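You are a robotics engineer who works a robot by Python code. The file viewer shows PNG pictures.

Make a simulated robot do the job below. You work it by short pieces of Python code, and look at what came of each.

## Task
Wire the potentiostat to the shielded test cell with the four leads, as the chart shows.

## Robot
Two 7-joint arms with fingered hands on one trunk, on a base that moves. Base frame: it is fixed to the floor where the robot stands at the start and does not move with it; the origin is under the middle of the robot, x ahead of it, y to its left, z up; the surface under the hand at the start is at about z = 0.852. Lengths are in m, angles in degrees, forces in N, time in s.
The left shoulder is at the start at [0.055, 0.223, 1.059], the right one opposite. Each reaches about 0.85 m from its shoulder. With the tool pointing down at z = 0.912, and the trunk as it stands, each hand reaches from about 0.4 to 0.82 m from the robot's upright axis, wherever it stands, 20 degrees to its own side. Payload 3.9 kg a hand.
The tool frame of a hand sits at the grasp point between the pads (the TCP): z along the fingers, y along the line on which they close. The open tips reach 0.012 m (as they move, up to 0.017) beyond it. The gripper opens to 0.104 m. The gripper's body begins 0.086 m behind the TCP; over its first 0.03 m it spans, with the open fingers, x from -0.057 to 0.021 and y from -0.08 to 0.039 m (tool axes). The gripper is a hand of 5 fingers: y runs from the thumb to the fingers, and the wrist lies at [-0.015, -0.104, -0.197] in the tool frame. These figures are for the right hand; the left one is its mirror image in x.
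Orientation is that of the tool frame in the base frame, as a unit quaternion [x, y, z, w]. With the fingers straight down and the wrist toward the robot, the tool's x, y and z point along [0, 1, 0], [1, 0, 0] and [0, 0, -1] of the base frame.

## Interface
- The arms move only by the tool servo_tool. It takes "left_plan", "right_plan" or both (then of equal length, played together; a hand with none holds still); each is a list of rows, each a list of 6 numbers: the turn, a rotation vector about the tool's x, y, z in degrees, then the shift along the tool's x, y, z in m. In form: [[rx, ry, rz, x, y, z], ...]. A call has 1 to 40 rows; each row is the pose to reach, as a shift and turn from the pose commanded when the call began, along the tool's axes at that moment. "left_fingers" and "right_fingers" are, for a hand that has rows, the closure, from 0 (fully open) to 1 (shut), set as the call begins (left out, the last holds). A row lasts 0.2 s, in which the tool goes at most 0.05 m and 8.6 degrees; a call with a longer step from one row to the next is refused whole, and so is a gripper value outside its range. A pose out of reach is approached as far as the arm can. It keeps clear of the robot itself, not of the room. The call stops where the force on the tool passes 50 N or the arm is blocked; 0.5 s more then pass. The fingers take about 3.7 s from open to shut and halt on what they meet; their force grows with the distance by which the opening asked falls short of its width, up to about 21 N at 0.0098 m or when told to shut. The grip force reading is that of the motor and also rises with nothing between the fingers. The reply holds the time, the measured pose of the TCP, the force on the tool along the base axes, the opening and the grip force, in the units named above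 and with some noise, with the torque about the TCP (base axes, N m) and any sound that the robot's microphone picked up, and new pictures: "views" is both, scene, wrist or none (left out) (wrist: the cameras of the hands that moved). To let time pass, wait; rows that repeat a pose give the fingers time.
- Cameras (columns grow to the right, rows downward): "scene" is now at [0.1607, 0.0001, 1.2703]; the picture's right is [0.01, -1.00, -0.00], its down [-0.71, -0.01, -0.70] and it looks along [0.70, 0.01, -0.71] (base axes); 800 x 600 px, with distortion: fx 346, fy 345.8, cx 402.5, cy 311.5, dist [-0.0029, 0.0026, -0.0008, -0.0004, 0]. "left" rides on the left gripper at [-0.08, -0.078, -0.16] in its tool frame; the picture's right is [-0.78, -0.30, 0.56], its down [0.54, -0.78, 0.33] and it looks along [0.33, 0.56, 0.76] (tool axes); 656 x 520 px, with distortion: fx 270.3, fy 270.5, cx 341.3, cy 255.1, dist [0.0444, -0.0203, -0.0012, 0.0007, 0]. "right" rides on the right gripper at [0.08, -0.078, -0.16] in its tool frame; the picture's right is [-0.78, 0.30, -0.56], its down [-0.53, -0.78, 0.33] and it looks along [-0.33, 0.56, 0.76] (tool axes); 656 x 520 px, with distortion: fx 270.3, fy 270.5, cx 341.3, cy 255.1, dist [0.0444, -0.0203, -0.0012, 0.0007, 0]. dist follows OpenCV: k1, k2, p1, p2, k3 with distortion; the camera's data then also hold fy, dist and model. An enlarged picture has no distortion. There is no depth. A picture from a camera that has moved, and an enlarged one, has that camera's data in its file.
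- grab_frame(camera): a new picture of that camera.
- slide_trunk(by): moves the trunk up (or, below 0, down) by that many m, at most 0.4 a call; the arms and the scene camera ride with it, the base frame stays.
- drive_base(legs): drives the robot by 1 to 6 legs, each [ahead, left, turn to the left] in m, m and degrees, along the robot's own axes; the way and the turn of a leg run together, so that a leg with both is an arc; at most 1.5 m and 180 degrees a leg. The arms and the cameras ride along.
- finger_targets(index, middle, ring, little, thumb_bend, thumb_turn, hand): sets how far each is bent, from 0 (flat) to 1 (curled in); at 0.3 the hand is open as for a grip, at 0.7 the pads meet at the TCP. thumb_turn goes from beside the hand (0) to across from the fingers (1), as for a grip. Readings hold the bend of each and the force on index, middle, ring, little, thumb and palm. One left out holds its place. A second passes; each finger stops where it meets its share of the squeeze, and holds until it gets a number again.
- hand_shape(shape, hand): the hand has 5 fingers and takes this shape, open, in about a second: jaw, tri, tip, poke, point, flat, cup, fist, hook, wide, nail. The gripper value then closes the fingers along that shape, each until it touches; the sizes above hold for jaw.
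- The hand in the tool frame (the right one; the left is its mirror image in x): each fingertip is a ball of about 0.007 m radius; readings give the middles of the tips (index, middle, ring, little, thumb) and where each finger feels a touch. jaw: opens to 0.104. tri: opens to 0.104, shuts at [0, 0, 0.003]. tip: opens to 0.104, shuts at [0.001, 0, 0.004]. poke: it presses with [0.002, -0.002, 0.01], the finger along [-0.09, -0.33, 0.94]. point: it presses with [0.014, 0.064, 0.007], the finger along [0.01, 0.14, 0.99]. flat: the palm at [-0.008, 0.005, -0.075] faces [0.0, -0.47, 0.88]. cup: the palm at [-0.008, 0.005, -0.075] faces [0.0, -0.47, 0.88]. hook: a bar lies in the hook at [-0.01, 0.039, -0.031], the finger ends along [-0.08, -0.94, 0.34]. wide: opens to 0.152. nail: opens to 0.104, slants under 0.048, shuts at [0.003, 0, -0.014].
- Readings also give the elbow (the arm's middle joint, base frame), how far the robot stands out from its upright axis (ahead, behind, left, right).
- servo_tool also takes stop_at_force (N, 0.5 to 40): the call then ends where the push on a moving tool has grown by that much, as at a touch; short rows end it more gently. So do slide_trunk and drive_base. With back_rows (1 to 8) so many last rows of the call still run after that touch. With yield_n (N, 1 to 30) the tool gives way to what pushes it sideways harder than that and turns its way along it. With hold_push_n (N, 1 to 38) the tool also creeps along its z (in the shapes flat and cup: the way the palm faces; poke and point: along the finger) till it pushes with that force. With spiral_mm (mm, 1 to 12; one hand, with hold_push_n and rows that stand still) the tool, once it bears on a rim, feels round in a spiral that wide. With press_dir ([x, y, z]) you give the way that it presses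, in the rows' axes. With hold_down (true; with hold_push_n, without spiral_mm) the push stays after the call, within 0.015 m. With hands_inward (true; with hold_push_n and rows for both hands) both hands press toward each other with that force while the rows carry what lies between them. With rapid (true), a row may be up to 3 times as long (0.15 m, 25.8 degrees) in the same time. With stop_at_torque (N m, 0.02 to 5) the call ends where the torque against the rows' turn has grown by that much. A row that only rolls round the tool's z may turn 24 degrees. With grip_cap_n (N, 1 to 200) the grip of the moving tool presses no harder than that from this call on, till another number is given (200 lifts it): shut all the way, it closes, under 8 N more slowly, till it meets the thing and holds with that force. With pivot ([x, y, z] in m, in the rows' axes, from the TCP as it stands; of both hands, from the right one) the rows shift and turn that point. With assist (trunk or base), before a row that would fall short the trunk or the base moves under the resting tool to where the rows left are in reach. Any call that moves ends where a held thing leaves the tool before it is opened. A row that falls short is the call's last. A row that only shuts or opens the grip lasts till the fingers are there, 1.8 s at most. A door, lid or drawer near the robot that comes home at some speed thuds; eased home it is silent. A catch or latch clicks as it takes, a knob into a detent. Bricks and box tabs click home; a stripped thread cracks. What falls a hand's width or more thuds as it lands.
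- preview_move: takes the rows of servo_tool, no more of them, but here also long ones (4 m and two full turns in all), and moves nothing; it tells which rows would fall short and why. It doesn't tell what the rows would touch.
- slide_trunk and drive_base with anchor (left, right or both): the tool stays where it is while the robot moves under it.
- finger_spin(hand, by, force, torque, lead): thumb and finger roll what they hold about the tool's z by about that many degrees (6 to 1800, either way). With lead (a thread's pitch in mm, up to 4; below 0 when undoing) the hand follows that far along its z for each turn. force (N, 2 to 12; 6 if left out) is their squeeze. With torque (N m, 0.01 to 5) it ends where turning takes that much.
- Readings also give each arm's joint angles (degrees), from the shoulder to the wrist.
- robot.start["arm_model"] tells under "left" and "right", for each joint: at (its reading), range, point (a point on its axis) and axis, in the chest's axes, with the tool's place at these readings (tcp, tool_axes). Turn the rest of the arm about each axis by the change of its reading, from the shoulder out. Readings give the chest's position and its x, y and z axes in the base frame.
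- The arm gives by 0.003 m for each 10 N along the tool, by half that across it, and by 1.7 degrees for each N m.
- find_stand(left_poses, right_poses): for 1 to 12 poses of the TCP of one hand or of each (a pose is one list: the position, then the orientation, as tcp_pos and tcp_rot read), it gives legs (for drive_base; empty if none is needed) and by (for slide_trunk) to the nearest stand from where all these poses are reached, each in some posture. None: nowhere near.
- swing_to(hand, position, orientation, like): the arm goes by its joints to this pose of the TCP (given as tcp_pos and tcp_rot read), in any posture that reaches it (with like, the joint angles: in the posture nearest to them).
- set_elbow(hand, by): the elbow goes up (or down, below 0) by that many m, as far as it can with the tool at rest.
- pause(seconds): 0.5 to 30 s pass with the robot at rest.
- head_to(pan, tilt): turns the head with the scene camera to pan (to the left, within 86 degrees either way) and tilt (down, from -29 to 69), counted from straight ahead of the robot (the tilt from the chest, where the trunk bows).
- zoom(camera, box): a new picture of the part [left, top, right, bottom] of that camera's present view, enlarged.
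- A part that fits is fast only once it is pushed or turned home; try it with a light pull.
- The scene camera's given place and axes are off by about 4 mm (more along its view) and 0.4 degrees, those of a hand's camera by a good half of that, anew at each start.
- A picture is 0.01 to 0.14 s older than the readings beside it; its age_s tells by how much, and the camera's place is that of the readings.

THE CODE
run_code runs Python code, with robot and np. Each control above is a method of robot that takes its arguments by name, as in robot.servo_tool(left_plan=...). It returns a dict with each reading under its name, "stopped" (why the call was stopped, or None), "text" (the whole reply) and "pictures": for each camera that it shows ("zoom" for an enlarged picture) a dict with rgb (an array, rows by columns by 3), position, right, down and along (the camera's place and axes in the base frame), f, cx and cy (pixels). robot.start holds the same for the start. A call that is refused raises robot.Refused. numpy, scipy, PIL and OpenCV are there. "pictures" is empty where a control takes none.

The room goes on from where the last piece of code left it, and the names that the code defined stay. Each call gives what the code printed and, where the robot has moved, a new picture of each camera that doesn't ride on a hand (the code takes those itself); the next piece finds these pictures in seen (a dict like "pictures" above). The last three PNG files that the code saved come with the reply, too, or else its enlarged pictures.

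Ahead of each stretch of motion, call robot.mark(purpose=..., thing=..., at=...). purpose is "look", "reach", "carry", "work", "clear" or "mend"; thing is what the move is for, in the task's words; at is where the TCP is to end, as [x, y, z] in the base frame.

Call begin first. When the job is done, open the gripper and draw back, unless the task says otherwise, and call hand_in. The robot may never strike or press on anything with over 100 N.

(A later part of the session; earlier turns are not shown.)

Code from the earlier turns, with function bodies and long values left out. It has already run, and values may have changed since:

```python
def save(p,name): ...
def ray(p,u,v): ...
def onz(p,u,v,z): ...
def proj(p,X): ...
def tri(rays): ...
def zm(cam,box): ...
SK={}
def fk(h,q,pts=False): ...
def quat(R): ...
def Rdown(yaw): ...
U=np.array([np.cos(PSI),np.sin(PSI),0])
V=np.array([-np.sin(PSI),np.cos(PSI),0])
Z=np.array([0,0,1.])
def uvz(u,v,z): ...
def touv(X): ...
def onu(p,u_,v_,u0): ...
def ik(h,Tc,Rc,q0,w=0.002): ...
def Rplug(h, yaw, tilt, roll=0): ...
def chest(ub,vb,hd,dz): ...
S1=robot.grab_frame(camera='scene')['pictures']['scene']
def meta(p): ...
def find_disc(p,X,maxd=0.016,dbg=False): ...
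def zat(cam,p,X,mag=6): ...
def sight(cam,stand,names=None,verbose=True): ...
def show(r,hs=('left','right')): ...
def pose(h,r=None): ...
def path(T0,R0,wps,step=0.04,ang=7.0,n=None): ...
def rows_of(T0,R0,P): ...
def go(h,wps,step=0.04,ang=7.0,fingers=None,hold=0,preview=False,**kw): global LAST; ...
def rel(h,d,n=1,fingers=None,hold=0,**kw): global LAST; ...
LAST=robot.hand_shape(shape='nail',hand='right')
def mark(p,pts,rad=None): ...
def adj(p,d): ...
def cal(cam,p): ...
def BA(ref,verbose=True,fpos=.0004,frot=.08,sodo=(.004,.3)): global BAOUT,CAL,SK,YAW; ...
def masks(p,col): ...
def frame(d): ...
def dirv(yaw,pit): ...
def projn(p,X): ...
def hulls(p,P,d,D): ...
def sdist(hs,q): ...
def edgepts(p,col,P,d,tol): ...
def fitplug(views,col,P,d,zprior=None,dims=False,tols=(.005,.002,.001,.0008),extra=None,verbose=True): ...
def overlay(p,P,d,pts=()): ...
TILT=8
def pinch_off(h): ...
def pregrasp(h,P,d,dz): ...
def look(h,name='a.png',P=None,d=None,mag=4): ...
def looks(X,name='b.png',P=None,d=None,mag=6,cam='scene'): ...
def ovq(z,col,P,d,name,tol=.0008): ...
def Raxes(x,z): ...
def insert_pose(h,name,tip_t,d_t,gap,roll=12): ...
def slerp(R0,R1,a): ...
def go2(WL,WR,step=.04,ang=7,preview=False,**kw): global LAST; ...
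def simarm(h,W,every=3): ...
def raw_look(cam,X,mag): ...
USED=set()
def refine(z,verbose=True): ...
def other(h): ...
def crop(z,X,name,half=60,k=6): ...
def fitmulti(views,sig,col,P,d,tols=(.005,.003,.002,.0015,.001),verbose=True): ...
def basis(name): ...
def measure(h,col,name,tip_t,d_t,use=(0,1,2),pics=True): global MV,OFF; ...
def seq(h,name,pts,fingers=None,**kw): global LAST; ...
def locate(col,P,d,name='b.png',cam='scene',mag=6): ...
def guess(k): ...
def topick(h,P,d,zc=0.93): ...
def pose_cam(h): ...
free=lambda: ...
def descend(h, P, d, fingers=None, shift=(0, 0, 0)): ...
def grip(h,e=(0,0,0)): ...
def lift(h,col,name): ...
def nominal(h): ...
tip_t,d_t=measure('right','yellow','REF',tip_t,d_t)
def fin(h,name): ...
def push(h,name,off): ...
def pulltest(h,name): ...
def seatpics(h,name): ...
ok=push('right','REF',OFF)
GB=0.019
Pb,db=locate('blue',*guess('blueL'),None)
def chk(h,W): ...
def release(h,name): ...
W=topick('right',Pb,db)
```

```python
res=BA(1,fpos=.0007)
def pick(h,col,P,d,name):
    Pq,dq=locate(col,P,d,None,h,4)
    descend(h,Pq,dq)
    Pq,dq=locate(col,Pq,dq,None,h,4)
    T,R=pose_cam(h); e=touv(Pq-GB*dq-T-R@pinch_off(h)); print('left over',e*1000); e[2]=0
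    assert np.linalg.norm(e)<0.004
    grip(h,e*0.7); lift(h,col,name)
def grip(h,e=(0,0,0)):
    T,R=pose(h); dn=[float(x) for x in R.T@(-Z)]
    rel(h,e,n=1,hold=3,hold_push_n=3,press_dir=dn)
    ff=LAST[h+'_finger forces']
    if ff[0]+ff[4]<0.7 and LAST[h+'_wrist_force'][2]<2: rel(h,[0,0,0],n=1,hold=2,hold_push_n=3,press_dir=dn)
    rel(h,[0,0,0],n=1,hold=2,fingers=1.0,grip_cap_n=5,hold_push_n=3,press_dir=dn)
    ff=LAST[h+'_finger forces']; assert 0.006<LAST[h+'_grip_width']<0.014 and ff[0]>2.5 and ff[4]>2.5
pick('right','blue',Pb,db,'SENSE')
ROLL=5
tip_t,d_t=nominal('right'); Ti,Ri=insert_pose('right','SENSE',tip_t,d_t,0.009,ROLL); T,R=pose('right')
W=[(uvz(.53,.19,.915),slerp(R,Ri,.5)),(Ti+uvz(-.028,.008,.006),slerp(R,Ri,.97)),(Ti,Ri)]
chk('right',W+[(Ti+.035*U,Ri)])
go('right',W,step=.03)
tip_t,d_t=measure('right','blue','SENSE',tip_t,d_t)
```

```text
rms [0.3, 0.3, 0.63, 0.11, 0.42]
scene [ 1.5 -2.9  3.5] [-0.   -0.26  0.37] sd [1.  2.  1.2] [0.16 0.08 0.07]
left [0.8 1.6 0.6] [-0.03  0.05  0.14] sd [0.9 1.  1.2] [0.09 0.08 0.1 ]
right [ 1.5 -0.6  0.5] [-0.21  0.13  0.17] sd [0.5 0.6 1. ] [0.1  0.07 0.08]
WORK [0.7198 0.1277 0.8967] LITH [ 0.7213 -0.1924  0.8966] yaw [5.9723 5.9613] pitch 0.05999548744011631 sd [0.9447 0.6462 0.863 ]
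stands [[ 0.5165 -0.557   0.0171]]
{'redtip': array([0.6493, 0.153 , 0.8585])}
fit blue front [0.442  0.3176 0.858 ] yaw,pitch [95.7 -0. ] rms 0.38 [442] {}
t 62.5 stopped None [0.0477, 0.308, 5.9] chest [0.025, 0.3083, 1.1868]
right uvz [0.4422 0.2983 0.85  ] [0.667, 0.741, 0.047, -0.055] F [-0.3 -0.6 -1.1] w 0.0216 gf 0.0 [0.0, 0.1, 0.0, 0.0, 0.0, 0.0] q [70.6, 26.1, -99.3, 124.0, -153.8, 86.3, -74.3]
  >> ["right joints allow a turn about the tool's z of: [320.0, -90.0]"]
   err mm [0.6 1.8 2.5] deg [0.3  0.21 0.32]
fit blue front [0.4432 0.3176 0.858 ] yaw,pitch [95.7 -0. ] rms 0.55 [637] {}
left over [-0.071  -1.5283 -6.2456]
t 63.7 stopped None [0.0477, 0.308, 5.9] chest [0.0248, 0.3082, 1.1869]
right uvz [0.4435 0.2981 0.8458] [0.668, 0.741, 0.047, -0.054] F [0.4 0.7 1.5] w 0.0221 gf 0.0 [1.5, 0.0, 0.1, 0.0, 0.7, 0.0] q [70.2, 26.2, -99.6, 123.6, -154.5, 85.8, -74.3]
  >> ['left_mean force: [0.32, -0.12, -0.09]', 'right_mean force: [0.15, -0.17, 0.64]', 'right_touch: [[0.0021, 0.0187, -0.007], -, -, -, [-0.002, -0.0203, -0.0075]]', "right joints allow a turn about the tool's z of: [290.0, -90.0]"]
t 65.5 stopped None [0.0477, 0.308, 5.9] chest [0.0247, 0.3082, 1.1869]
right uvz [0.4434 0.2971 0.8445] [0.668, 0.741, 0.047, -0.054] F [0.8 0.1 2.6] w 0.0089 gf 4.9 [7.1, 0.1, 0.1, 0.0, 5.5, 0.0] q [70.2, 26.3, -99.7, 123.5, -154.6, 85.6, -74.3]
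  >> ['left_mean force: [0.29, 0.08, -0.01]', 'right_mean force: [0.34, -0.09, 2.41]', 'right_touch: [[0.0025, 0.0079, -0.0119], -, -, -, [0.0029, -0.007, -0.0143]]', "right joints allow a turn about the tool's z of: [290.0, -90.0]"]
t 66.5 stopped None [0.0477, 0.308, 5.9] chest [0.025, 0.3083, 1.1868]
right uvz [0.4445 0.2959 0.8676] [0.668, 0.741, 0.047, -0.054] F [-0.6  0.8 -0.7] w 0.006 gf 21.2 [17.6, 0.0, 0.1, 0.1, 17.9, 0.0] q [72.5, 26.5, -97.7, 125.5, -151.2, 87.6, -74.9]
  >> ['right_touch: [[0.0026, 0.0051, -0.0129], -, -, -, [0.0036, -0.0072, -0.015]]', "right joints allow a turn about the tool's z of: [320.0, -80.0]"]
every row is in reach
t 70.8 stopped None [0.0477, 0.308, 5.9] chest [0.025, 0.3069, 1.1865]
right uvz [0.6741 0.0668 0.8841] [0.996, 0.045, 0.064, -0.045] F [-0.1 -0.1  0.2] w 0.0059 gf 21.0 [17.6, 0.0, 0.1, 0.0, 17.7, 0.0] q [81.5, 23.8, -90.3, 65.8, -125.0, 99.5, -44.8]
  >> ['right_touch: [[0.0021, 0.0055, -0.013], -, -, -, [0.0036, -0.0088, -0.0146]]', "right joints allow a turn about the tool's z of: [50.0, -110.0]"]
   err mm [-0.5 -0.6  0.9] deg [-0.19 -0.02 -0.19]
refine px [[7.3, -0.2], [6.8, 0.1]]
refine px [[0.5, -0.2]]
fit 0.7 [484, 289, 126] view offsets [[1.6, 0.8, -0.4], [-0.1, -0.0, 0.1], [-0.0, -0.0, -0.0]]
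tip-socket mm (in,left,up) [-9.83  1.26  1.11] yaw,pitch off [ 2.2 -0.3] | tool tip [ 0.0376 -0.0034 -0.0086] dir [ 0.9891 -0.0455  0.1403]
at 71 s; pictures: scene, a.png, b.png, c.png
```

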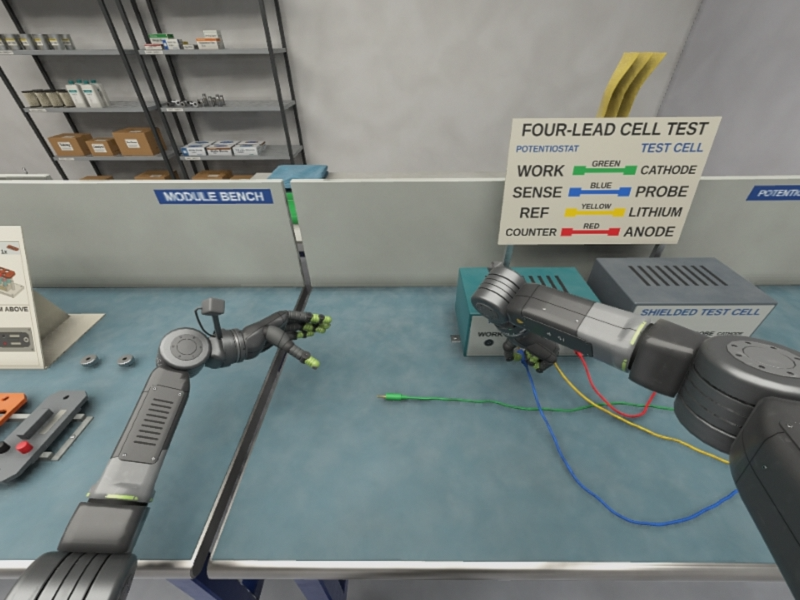

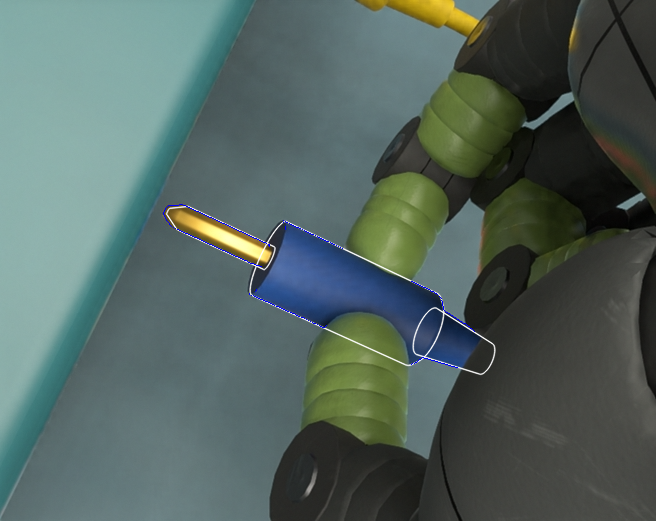

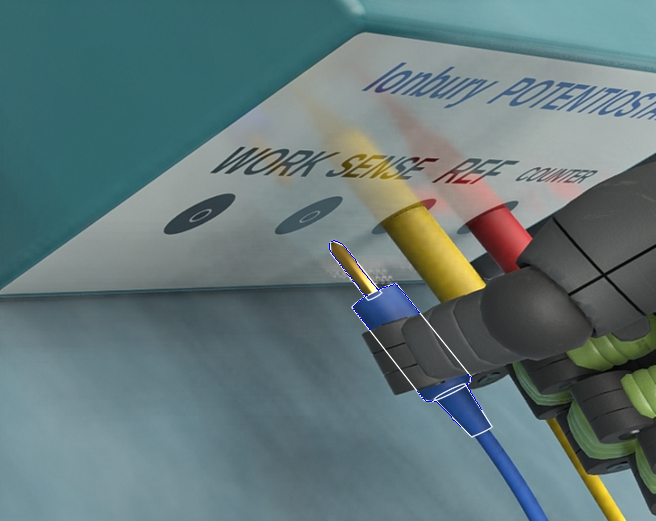

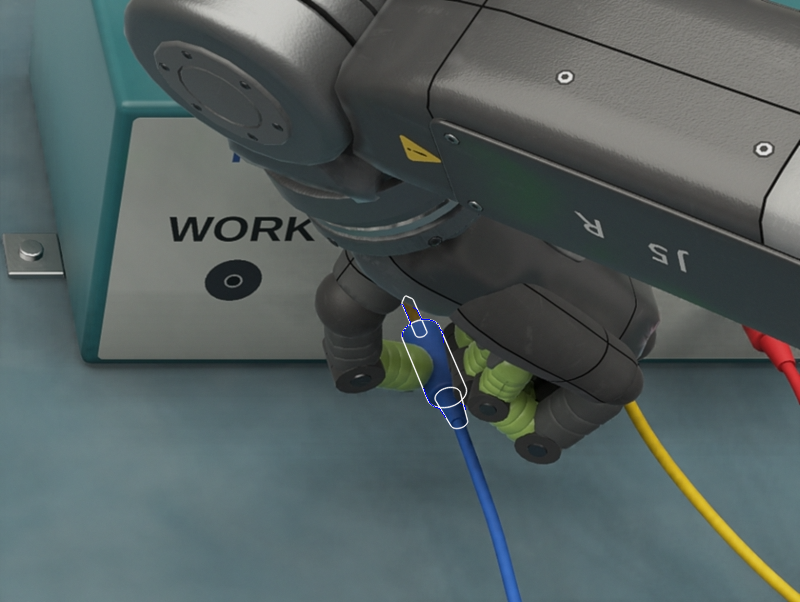

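```python
go('right',[insert_pose('right','SENSE',tip_t,d_t,0.0025,ROLL)],step=.005,hold=1)
tip_t,d_t=measure('right','blue','SENSE',tip_t,d_t,pics=False); crop(MV[1],SK['SENSE'],'c.png')
assert np.linalg.norm(OFF[1:])<0.0022
ok=push('right','SENSE',OFF); print(ok)
if ok: pulltest('right','SENSE')
seatpics('right','SENSE')
```

```text
t 71.6 stopped None [0.0477, 0.308, 5.9] chest [0.0252, 0.3071, 1.1865]
right uvz [0.6794 0.0683 0.8843] [0.996, 0.025, 0.068, -0.047] F [0.2 1.3 0.9] w 0.0059 gf 20.8 [17.6, 0.0, 0.0, 0.0, 17.8, 0.0] q [81.3, 22.4, -89.9, 62.7, -124.7, 99.3, -44.0]
  >> ['right_touch: [[0.0029, 0.005, -0.0135], -, -, -, [0.0027, -0.008, -0.0146]]', "right joints allow a turn about the tool's z of: [40.0, -110.0]"]
   err mm [-2.   1.3  1.5] deg [ 0.18 -0.12 -0.13]
refine px [[7.4, -0.2], [7.3, -0.2]]
refine px [[0.4, -0.3]]
fit 0.76 [404, 269, 108] view offsets [[-0.3, 0.7, -1.0], [0.0, -0.0, 0.1], [-0.0, -0.0, -0.0]]
tip-socket mm (in,left,up) [-4.13  0.87 -0.1 ] yaw,pitch off [-0.1  0.2] | tool tip [ 0.0378 -0.003  -0.0069] dir [ 0.9892 -0.0468  0.1392]
t 72.8 stopped None [0.0477, 0.308, 5.9] chest [0.0249, 0.3071, 1.1865]
right uvz [0.6894 0.0673 0.8822] [0.996, 0.024, 0.068, -0.047] F [-1.7 -0.5 -0.8] w 0.0059 gf 20.8 [18.0, 0.0, 0.1, 0.0, 17.8, 0.0] q [81.4, 20.7, -90.1, 58.9, -124.8, 98.1, -45.8]
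  >> ['right_touch: [[0.0022, 0.0062, -0.0132], -, -, -, [0.0025, -0.0073, -0.0148]]', "right joints allow a turn about the tool's z of: [30.0, -110.0]"]
   moved [ 9.9 -1.  -2.1]
entry force 1.6641486420243192
t 74.9 stopped None [0.0476, 0.308, 5.9] chest [0.0219, 0.307, 1.1881]
right uvz [0.7036 0.0665 0.8828] [0.996, 0.026, 0.069, -0.046] F [-14.9  -0.2   2.8] w 0.006 gf 21.2 [19.2, 0.0, 0.1, 0.1, 19.7, 0.0] q [81.7, 17.3, -90.4, 51.1, -124.9, 95.7, -49.5]
  >> ['left_mean force: [-0.48, 0.33, 0.43]', 'right_mean force: [-14.55, -1.9, 2.24]', 'right_touch: [[0.0027, 0.0053, -0.0133], -, -, -, [0.001, -0.0079, -0.0149]]', "right joints allow a turn about the tool's z of: [20.0, -110.0]", 'heard: snap']
   moved [14.2 -0.8  0.6]
push force 14.66871740062038
True
t 76.2 stopped None [0.0478, 0.3081, 5.9] chest [0.0257, 0.3071, 1.1877]
right uvz [0.7015 0.0676 0.8826] [0.996, 0.028, 0.068, -0.046] F [-0.3 -0.4  0.7] w 0.0059 gf 21.3 [19.3, 0.1, 0.0, 0.0, 19.0, 0.0] q [81.8, 18.4, -90.3, 53.6, -124.9, 96.3, -48.5]
  >> ['left_mean force: [-0.1, -0.03, 0.01]', 'right_mean force: [-2.05, -0.42, 1.01]', 'right_touch: [[0.0028, 0.0044, -0.0133], -, -, -, [0.0025, -0.0081, -0.0141]]', "right joints allow a turn about the tool's z of: [30.0, -110.0]"]
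   moved [-2.1  1.  -0.2]
pull -2.0825730955072417
at 76 s; pictures: scene, c.png, a.png, b.png
```

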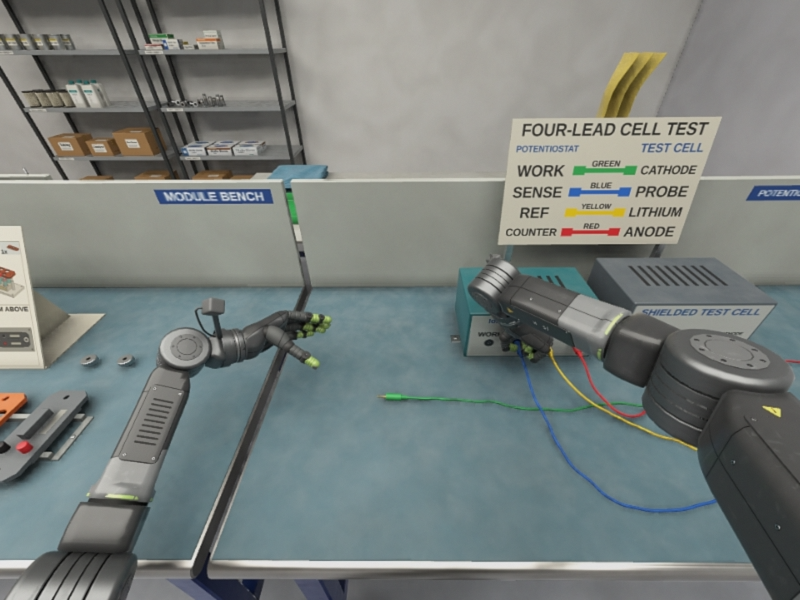

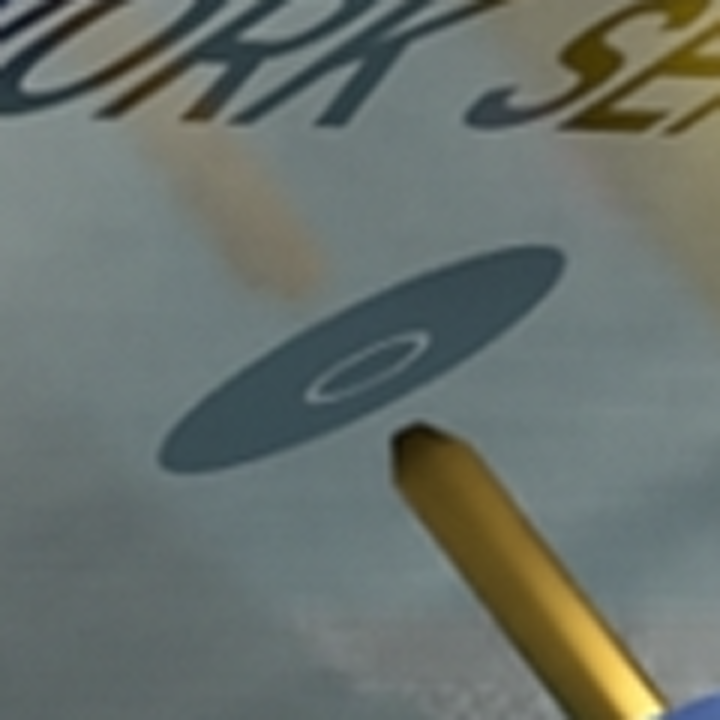

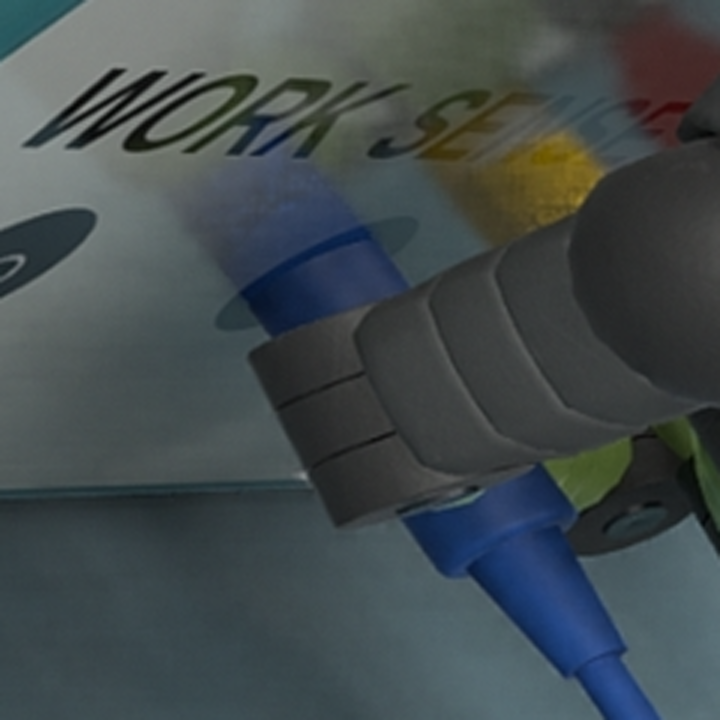

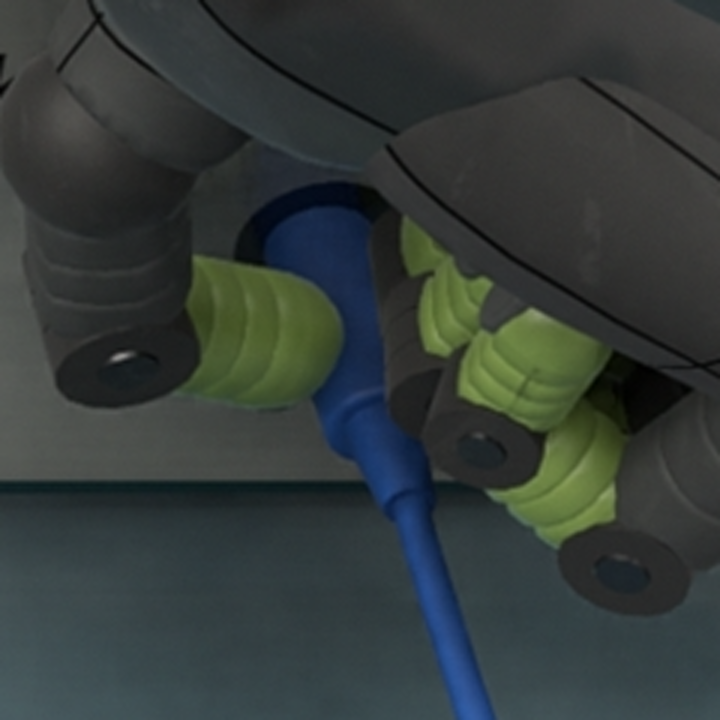

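```python
seq('right','SENSE',[[-.002,0,0]]*4); print('pull',-fin('right','SENSE')); assert -fin('right','SENSE')>1.2
USED.add('SENSE')
Pg,dg=locate('green',*guess('greenL'),'b.png')
W=topick('right',Pg,dg); W[1]=(W[1][0]-0.035*U,W[1][1]); chk('right',W+[pregrasp('right',Pg,dg,0)])
release('right','SENSE')
robot.mark(purpose='reach',thing='green lead, potentiostat plug',at=list(pregrasp('right',Pg,dg,0)[0]))
go('right',W); print(touv(np.array(LAST['right_elbow'])))
Pq,dq=locate('green',Pg,dg,'a.png','right',4)
sight('right',1,free()); sight('scene',1,free()); sight('left',1,free())
zc=looks(SK['SENSE'],'c.png',cam='left')
```

```text
t 77.1 stopped None [0.0477, 0.308, 5.9] chest [0.0259, 0.3082, 1.1875]
right uvz [0.7013 0.068  0.8828] [0.996, 0.027, 0.069, -0.048] F [ 3.4 -0.5  2. ] w 0.0059 gf 20.8 [19.2, 0.1, 0.1, 0.1, 19.0, 0.0] q [81.8, 18.7, -90.3, 54.2, -124.9, 96.5, -48.2]
  >> ['left_mean force: [-0.12, -0.24, -0.17]', 'right_mean force: [2.9, -0.53, 1.98]', 'right_touch: [[0.0022, 0.0056, -0.013], -, -, -, [0.0025, -0.0081, -0.0141]]', "right joints allow a turn about the tool's z of: [30.0, -110.0]"]
   moved [-0.2  0.4  0.2]
pull 2.829115102653732
fit green front [0.6071 0.3446 0.858 ] yaw,pitch [92.2 -0. ] rms 0.76 [366] {}
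every row is in reach
t 78.2 stopped None [0.0476, 0.308, 5.9] chest [0.0255, 0.3082, 1.1875]
right uvz [0.7015 0.0686 0.8813] [0.996, 0.029, 0.068, -0.047] F [ 0.6  0.1 -0.2] w 0.0247 gf 0.0 [0.1, 0.0, 0.0, 0.0, 0.1, 0.1] q [81.7, 18.4, -90.4, 53.8, -124.8, 96.4, -48.4]
  >> ['left_mean force: [-0.37, 0.07, 0.15]', 'right_mean force: [0.48, -0.42, 0.75]', "right joints allow a turn about the tool's z of: [20.0, -110.0]"]
   moved [ 0.2  0.6 -1.5]
t 82.2 stopped None [0.0477, 0.308, 5.9] chest [0.0253, 0.3083, 1.1863]
right uvz [0.6072 0.3236 0.8812] [0.693, 0.717, 0.046, -0.05] F [ 1.5 -0.4 -0.4] w 0.0228 gf 0.2 [0.0, 0.1, 0.0, 0.0, 0.1, 0.1] q [83.8, 16.7, -99.2, 91.6, -135.9, 68.9, -86.3]
  >> ["right joints allow a turn about the tool's z of: [110.0, -50.0]"]
   err mm [ 0.7 -1.5  0.7] deg [-0.19  0.2  -0.28]
[0.4081 0.0057 1.1384]
fit green front [0.6081 0.3451 0.858 ] yaw,pitch [92.5 -0. ] rms 0.4 [453] {}
right []
scene []
left [('WORK', 0.92)]
at 82 s; pictures: scene, b.png, a.png, c.png
```

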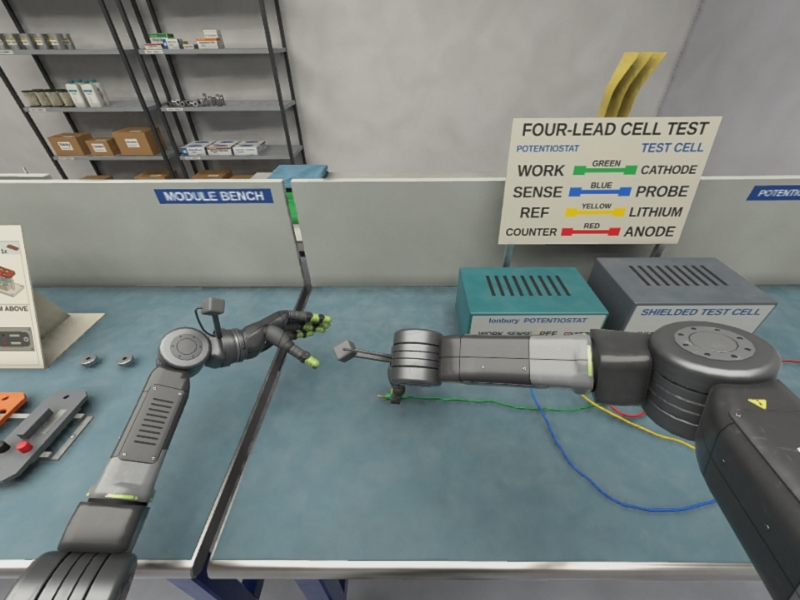

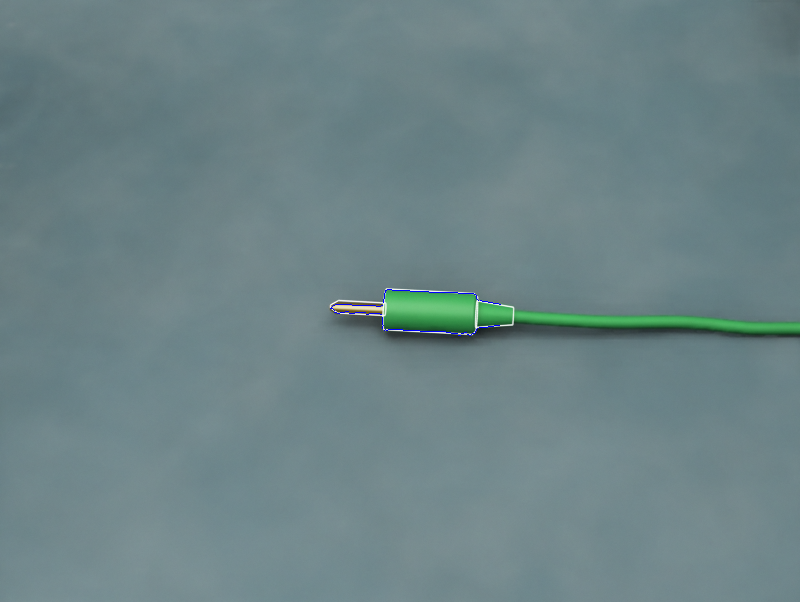

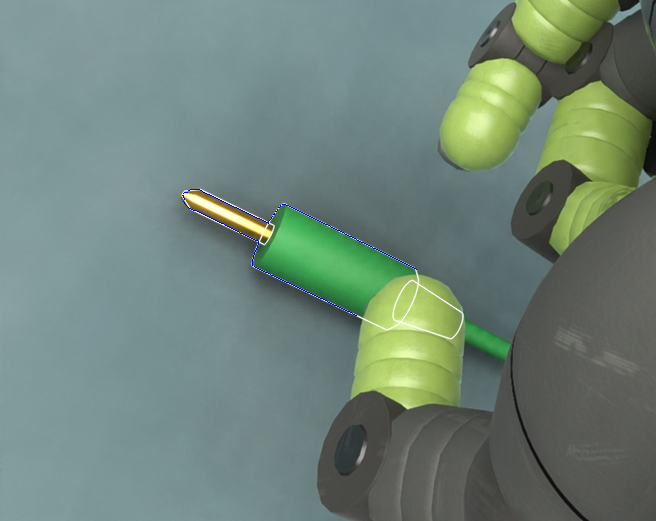

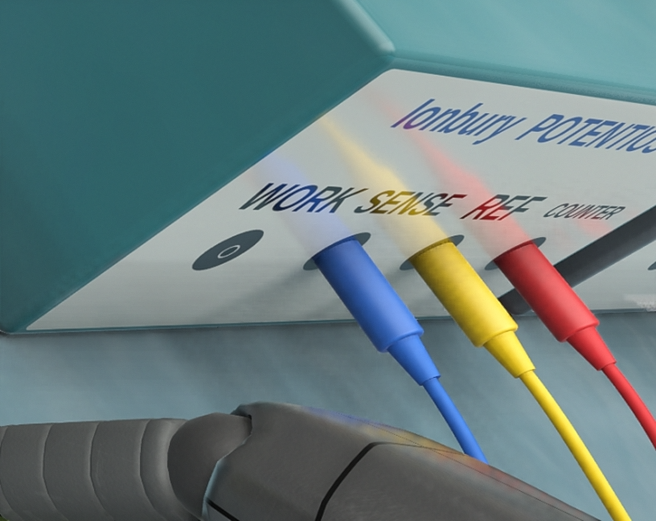

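```python
pick('right','green',Pg,dg,'WORK')
def nominal(h):
    s=1 if h=='right' else -1
    return np.array([s*.038,-.003,-.008]),np.array([s*.989,-.04,.14])
tip_t,d_t=nominal('right'); Ti,Ri=insert_pose('right','WORK',tip_t,d_t,0.008,ROLL); T,R=pose('right')
W=[(uvz(.615,.22,.90),slerp(R,Ri,.5)),(Ti+uvz(-.028,.008,.006),slerp(R,Ri,.97)),(Ti,Ri)]
chk('right',W+[(Ti+.035*U,Ri)])
go('right',W,step=.03)
tip_t,d_t=measure('right','green','WORK',tip_t,d_t)
```

```text
fit green front [0.6081 0.3452 0.858 ] yaw,pitch [92.5 -0. ] rms 0.41 [455] {}
t 83.4 stopped None [0.0477, 0.308, 5.9] chest [0.0253, 0.3083, 1.1863]
right uvz [0.6067 0.3267 0.848 ] [0.688, 0.722, 0.052, -0.052] F [0.7 0.5 0.4] w 0.0228 gf 0.0 [0.1, 0.1, 0.0, 0.0, 0.1, 0.1] q [80.4, 16.2, -101.1, 89.5, -140.1, 65.4, -84.9]
  >> ["right joints allow a turn about the tool's z of: [100.0, -50.0]"]
   err mm [-0.2  2.8  0.5] deg [ 0.42 -0.23  0.22]
fit green front [0.607  0.3447 0.858 ] yaw,pitch [92.5 -0. ] rms 0.59 [621] {}
left over [ 0.1629 -1.4265 -5.6806]
t 84.7 stopped None [0.0477, 0.308, 5.9] chest [0.0248, 0.308, 1.1863]
right uvz [0.6071 0.3238 0.8446] [0.689, 0.721, 0.052, -0.051] F [-0.1 -1.4  3.2] w 0.0228 gf 0.1 [0.9, 0.1, 0.1, 0.1, 2.3, 0.0] q [80.1, 16.2, -101.3, 89.2, -140.4, 65.0, -84.8]
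  >> ['left_mean force: [-0.01, -0.22, 0.01]', 'right_mean force: [-0.05, -0.12, 1.58]', 'right_touch: [[0.0015, 0.0181, -0.0075], -, -, -, [-0.001, -0.0212, -0.0076]]', "right joints allow a turn about the tool's z of: [100.0, -50.0]"]
t 86.6 stopped None [0.0477, 0.308, 5.9] chest [0.0251, 0.3081, 1.1863]
right uvz [0.6072 0.3234 0.8445] [0.689, 0.721, 0.052, -0.051] F [ 0.9 -0.6  2.5] w 0.0083 gf 5.1 [7.2, 0.1, 0.0, 0.1, 4.2, 0.0] q [80.0, 16.3, -101.3, 89.4, -140.7, 65.1, -84.6]
  >> ['left_mean force: [-0.07, 0.04, 0.13]', 'right_mean force: [0.85, -0.11, 2.49]', 'right_touch: [[0.003, 0.008, -0.0111], -, -, -, [0.0029, -0.0068, -0.0153]]', "right joints allow a turn about the tool's z of: [100.0, -50.0]"]
t 87.7 stopped None [0.0476, 0.308, 5.9] chest [0.0253, 0.3082, 1.1863]
right uvz [0.6072 0.3215 0.8663] [0.689, 0.721, 0.052, -0.051] F [ 0.2  0.4 -0.1] w 0.0053 gf 9.4 [9.1, 0.0, 0.1, 0.1, 9.3, 0.0] q [82.2, 17.1, -100.3, 91.2, -138.3, 66.6, -85.7]
  >> ['right_touch: [[0.0028, 0.0046, -0.013], -, -, -, [0.0031, -0.0074, -0.014]]', "right joints allow a turn about the tool's z of: [100.0, -50.0]"]
every row is in reach
t 91.7 stopped None [0.0477, 0.308, 5.9] chest [0.0258, 0.308, 1.1863]
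right uvz [0.6738 0.1266 0.8847] [0.997, 0.027, 0.064, -0.041] F [-0.1 -0.1 -0.3] w 0.0058 gf 9.3 [8.5, 0.0, 0.1, 0.0, 8.7, 0.1] q [81.1, 14.7, -89.5, 59.7, -124.6, 102.7, -40.7]
  >> ['right_touch: [[0.0038, 0.0049, -0.013], -, -, -, [0.0029, -0.0074, -0.0139]]', "right joints allow a turn about the tool's z of: [40.0, -120.0]"]
   err mm [-1.4 -0.5  1.4] deg [-0.49  0.4  -0.24]
refine px [[8.2, 0.3]]
refine px []
fit 0.77 [502, 283, 48] view offsets [[-0.4, 0.4, -0.6], [0.0, 0.0, 0.0], [-0.0, -0.0, -0.0]]
tip-socket mm (in,left,up) [-8.43  0.59 -0.46] yaw,pitch off [-0.2 -0.7] | tool tip [ 0.0386 -0.0041 -0.0063] dir [ 0.9886 -0.0395  0.1454]
at 92 s; pictures: scene, a.png, b.png, c.png
```

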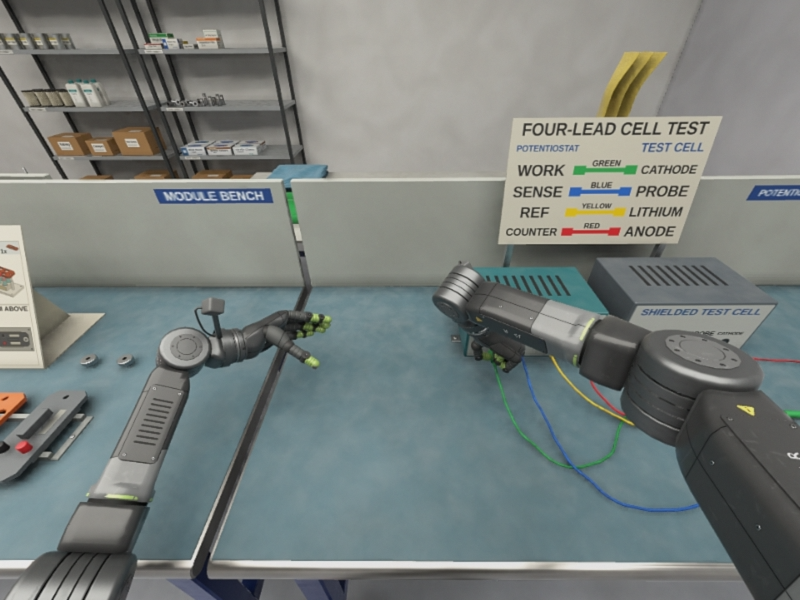

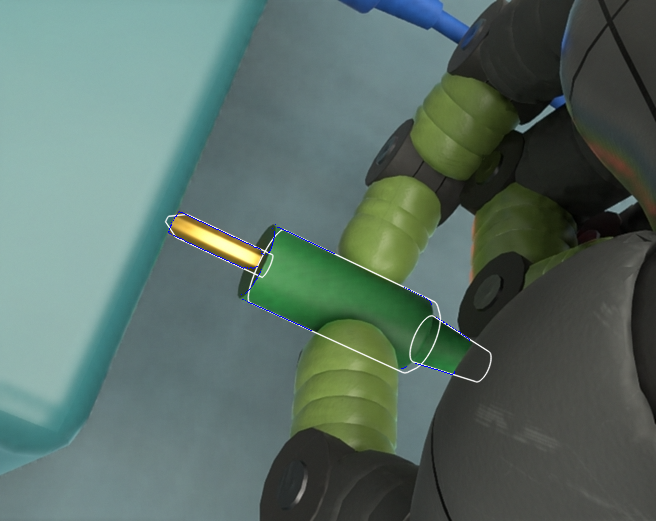

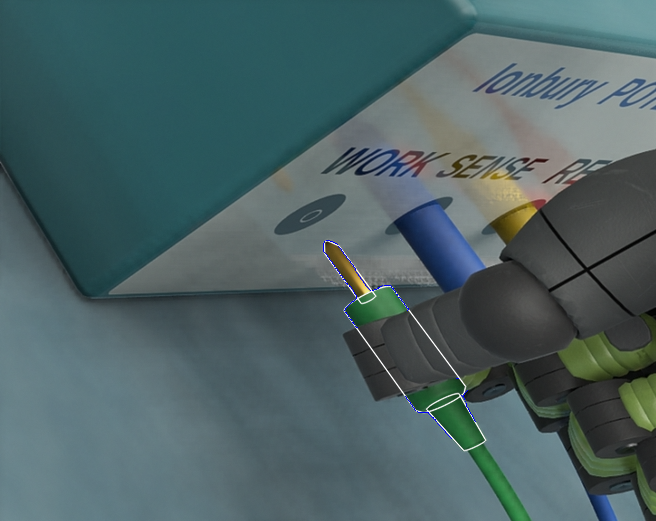

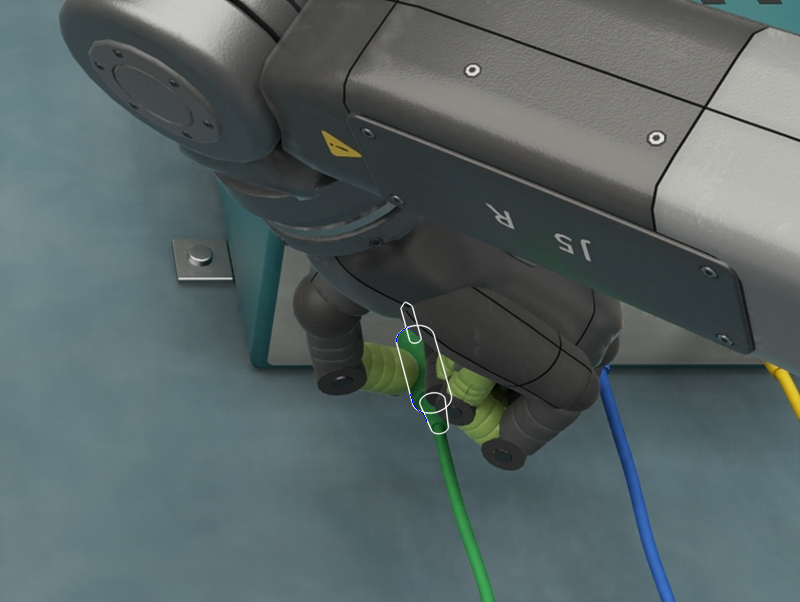

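```python
def pulltest(h,name):
    b=fin(h,name)/2.2+1.5
    seq(h,name,[[-x*b/1000,0,0] for x in(.45,.8,1,1,1,1)]); print('pull',-fin(h,name))
    if -fin(h,name)<1.0:
        seq(h,name,[[-(2.5+fin(h,name))/2500,0,0]]*4); print('pull',-fin(h,name))
ok=push('right','WORK',OFF); print(ok)
if ok: pulltest('right','WORK')
seatpics('right','WORK')
```

```text
t 93.2 stopped None [0.0476, 0.308, 5.9] chest [0.0253, 0.3079, 1.1863]
right uvz [0.6877 0.1271 0.8842] [0.997, 0.027, 0.066, -0.04] F [-1.3 -0.2  0. ] w 0.0058 gf 9.7 [8.6, 0.1, 0.1, 0.0, 8.5, 0.1] q [81.5, 12.3, -89.8, 54.1, -124.9, 100.9, -43.4]
  >> ['right_touch: [[0.0028, 0.0048, -0.0131], -, -, -, [0.0017, -0.0084, -0.0138]]', "right joints allow a turn about the tool's z of: [30.0, -120.0]"]
   moved [13.9  0.5 -0.5]
entry force 1.3241581747939606
t 95.5 stopped None [0.0476, 0.308, 5.9] chest [0.0223, 0.3071, 1.1881]
right uvz [0.7033 0.1266 0.8849] [0.997, 0.026, 0.066, -0.041] F [-14.3  -3.1   0.3] w 0.006 gf 20.7 [20.6, 0.0, 0.1, 0.0, 16.8, 0.0] q [81.9, 8.3, -90.2, 44.8, -125.0, 98.1, -47.7]
  >> ['left_mean force: [0.02, 0.05, -0.07]', 'right_mean force: [-14.04, -4.28, -0.83]', 'right_touch: [[0.0031, 0.0044, -0.0132], -, -, -, [0.001, -0.0072, -0.0145]]', "right joints allow a turn about the tool's z of: [10.0, -120.0]", 'heard: snap']
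   moved [15.6 -0.6  0.7]
push force 14.409117034657863
True
t 96.7 stopped None [0.0478, 0.3081, 5.9] chest [0.026, 0.3077, 1.1871]
right uvz [0.7014 0.1279 0.8848] [0.997, 0.028, 0.067, -0.041] F [ 1.4 -4.1 -0.8] w 0.0061 gf 20.6 [20.5, 0.0, 0.0, 0.1, 16.6, 0.0] q [81.9, 9.7, -90.1, 48.2, -125.0, 98.9, -46.2]
  >> ['left_mean force: [0.03, 0.42, -0.06]', 'right_mean force: [0.17, -3.28, -1.14]', 'right_touch: [[0.0023, 0.0054, -0.0128], -, -, -, [0.0029, -0.0072, -0.015]]', "right joints allow a turn about the tool's z of: [20.0, -120.0]"]
   moved [-2.   1.3 -0.1]
pull -0.17219643305988594
t 97.6 stopped None [0.0477, 0.308, 5.9] chest [0.0265, 0.3078, 1.1871]
right uvz [0.7013 0.1302 0.8848] [0.997, 0.028, 0.067, -0.04] F [ 3.9 -2.6 -1.3] w 0.0061 gf 21.4 [20.1, 0.0, 0.0, 0.0, 16.7, 0.1] q [81.9, 9.9, -90.1, 48.7, -124.9, 99.1, -45.9]
  >> ['left_mean force: [-0.07, 0.01, 0.13]', 'right_mean force: [3.7, -2.49, -1.39]', 'right_touch: [[0.0039, 0.0053, -0.0128], -, -, -, [0.0021, -0.0067, -0.0149]]', "right joints allow a turn about the tool's z of: [20.0, -120.0]"]
   moved [-0.1  2.3  0. ]
pull 3.4208411493390263
at 98 s; pictures: scene, a.png, b.png
```

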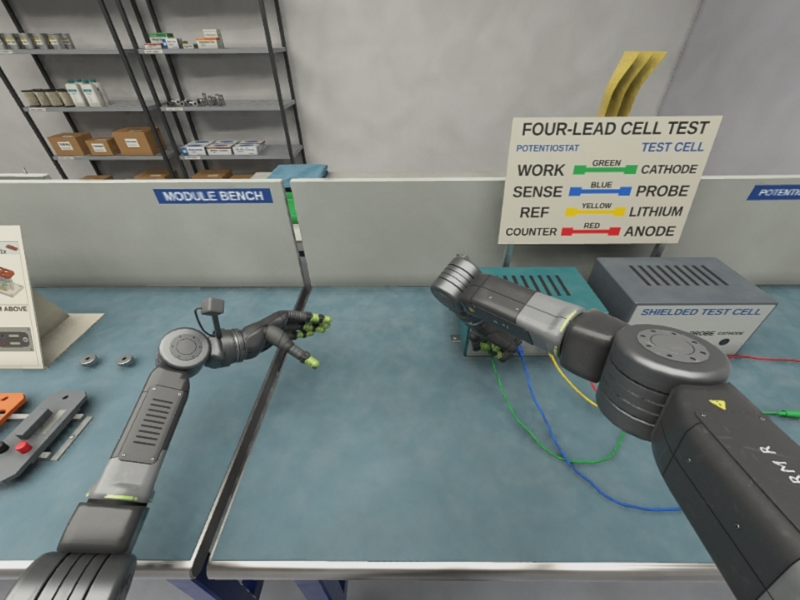

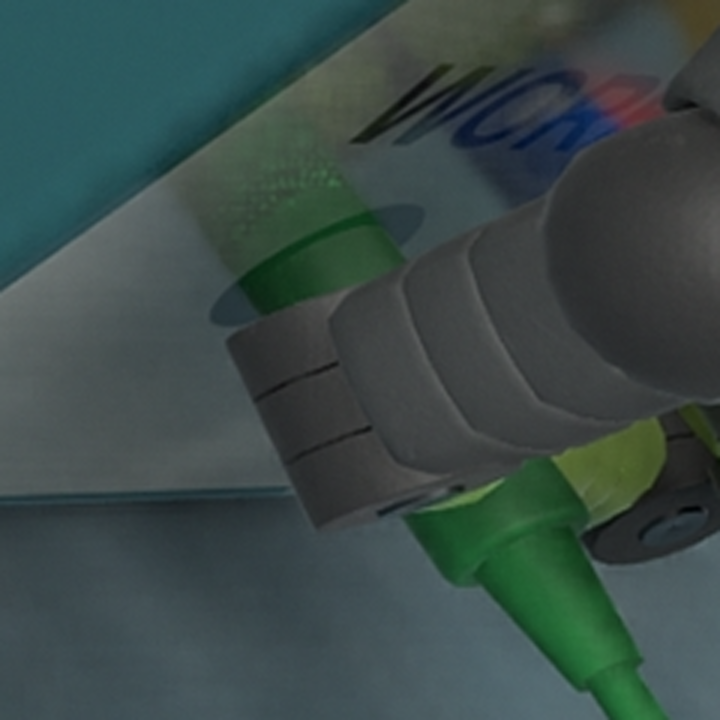

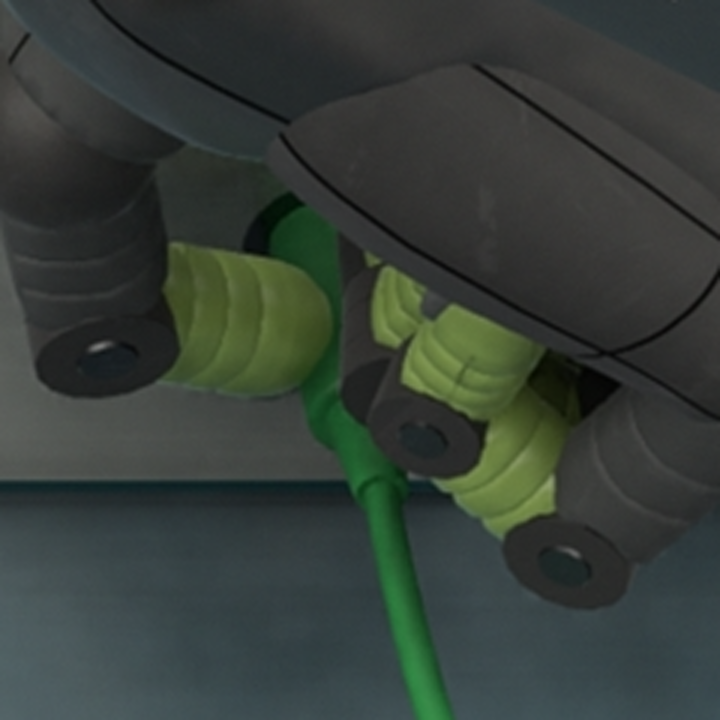

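```python
USED.add('WORK')
print('wall',[touv(onz(cal('scene',S1),*q,0)) for q in((650,264),(790,374))])
release('right','WORK')
a=np.radians(25); vb=0.302
T,R=pose('right'); Rw=Raxes(np.sin(a)*V+np.cos(a)*Z,np.cos(a)*V-np.sin(a)*Z)
WR=[(T+uvz(-.008,0,.03),R),(uvz(.63,.10,.98),slerp(R,Rw,.35)),(uvz(.62,vb-.26,1.0),Rw)]
Tl,Rl=pose('left'); Rd=Rplug('left',6-90,TILT)
WL=[(uvz(.60,.48,1.0),slerp(Rl,Rd,.4)),(uvz(.52,vb+.19,1.02),Rd)]
go2(WL,WR,preview=True); simarm('left',WL,5); simarm('right',WR,5)
```

```text
wall [array([ 2.2861, -2.1576,  0.    ]), array([ 1.1408, -2.1508,  0.    ])]
t 98.9 stopped None [0.0476, 0.3081, 5.9] chest [0.0252, 0.3086, 1.1864]
right uvz [0.7012 0.1301 0.8855] [0.997, 0.029, 0.066, -0.04] F [-0.   0.5 -0.6] w 0.0229 gf 0.0 [0.0, 0.0, 0.0, 0.1, 0.1, 0.1] q [82.0, 9.5, -90.1, 48.1, -124.9, 99.0, -46.2]
  >> ['left_mean force: [0.29, 0.16, 0.07]', 'right_mean force: [0.63, -0.86, 0.08]', "right joints allow a turn about the tool's z of: [20.0, -120.0]"]
   moved [-0.1 -0.1  0.7]
20 every row is in reach
left fingertips at the last pose, as now bent (base frame): [[0.526, 0.539, 1.018], [0.525, 0.556, 1.015], [0.524, 0.573, 1.016], [0.519, 0.59, 1.033], [0.409, 0.533, 1.018]]
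right fingertips at the last pose, as now bent (base frame): [[0.632, 0.092, 1.006], [0.612, 0.052, 1.011], [0.611, 0.038, 1.0], [0.612, 0.026, 0.992], [0.594, 0.087, 1.007]]
0 [ 36.  34. -20.  84.  84. -53.  27.] 0.0 57 elbow [0.26 0.71 0.97] wrist [0.55 0.65 1.04]
5 [ 63.  60. -58. 112.  70. -54.  60.] 0.0 32 elbow [0.25 0.8  1.11] wrist [0.47 0.6  1.16]
10 [ 90.  59. -82. 126.  61. -75.  72.] 0.0 18 elbow [0.28 0.8  1.18] wrist [0.42 0.53 1.21]
0 [  92.    9. -111.   50. -104.   92.  -42.] 0.0 23 elbow [0.42 0.05 1.18] wrist [0.66 0.22 1.11]
5 [ 102.   34. -108.   93. -113.   83.  -37.] 0.0 32 elbow [ 0.37 -0.08  1.23] wrist [0.55 0.15 1.16]
10 [  79.   60.  -80.  110. -127.   60.  -63.] 0.0 34 elbow [ 0.27 -0.19  1.15] wrist [0.48 0.02 1.15]
15 [  53.   67.  -55.   99.  -87.   32. -125.] 0.0 45 elbow [ 0.21 -0.21  1.11] wrist [ 0.49 -0.09  1.1 ]
19 [  30.   43.   -8.   85.  -82.   61. -159.] 0.0 13 elbow [ 0.23 -0.14  0.98] wrist [ 0.52 -0.14  1.07]
at 99 s; pictures: scene
```

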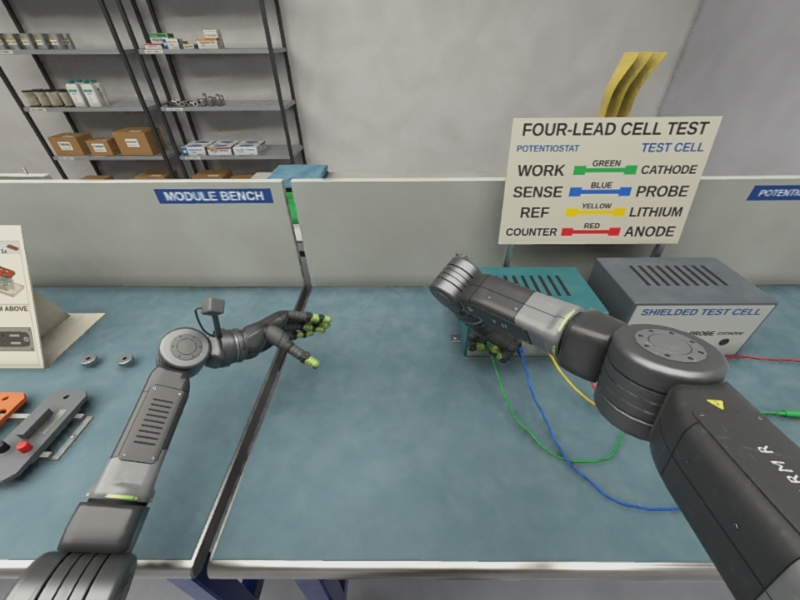

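```python
robot.mark(purpose='clear',thing='potentiostat',at=list(WR[-1][0]))
go2(WL,WR)
print(touv(np.array(LAST['left_elbow'])),touv(np.array(LAST['right_elbow'])),LAST['stands out'])
assert LAST['stopped'] is None and min(LAST['left_elbow'][2],LAST['right_elbow'][2])>0.94
save(robot.grab_frame(camera='scene')['pictures']['scene'],'a.png')
robot.mark(purpose='reach',thing='yellow lead, test cell plug',at=list(uvz(.42,-.6,.86)))
LAST=robot.drive_base(legs=[[0.0,-0.86,0.0]]); show(LAST)
sight('right',2,free()); s=sight('scene',2,free()); sight('left',2,free())
```

```text
t 104.1 stopped None [0.0477, 0.308, 5.9] chest [0.0248, 0.3063, 1.1879]
left uvz [0.519  0.4888 1.0218] [0.668, 0.741, -0.045, 0.052] F [ 0.2  0.5 -0.6] w 0.1037 gf 0.1 [0.1, 0.0, 0.0, 0.1, 0.1, 0.1] q [48.7, 41.2, -30.1, 126.3, 46.9, -102.4, 52.6]
right uvz [0.6188 0.039  0.9987] [0.564, 0.624, 0.364, -0.401] F [ 0.2 -0.4  0.1] w 0.0226 gf 0.1 [0.0, 0.1, 0.0, 0.0, 0.0, 0.0] q [45.6, 63.2, -47.0, 85.5, -48.6, 38.9, -172.4]
  >> ["left joints allow a turn about the tool's z of: [220.0, -110.0]", "right joints allow a turn about the tool's z of: [140.0, 0.0]"]
   err mm left [-1.  -3.2  1.8] deg [ 0.12 -0.16 -0.06]
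   err mm right [-1.2 -3.  -1.3] deg [ 0.55 -0.11  0.01]
[0.2881 0.7359 1.0298] [ 0.2185 -0.204   1.0807] [0.604, 0.366, 0.508, 0.58]
t 109.2 stopped None [0.1387, -0.5539, 6.3] chest [0.1166, -0.5559, 1.1886]
left uvz [ 0.5226 -0.3721  1.0201] [0.664, 0.745, -0.046, 0.052] F [0.1 0.8 0. ] w 0.1037 gf 0.1 [0.1, 0.1, 0.0, 0.1, 0.0, 0.1] q [48.7, 41.3, -30.1, 126.3, 46.9, -102.4, 52.6]
right uvz [ 0.6271 -0.8188  0.9973] [0.56, 0.628, 0.362, -0.402] F [ 0.  -0.6 -0.4] w 0.0226 gf 0.1 [0.0, 0.0, 0.1, 0.0, 0.0, 0.1] q [45.7, 63.2, -47.1, 85.6, -48.7, 38.8, -172.3]
right [('ANODE', 0.88), ('PROBE', 0.91), ('CATHODE', 0.89)]
scene [('CATHODE', 0.96)]
left [('CATHODE', 0.99)]
at 109 s; pictures: scene, a.png
```

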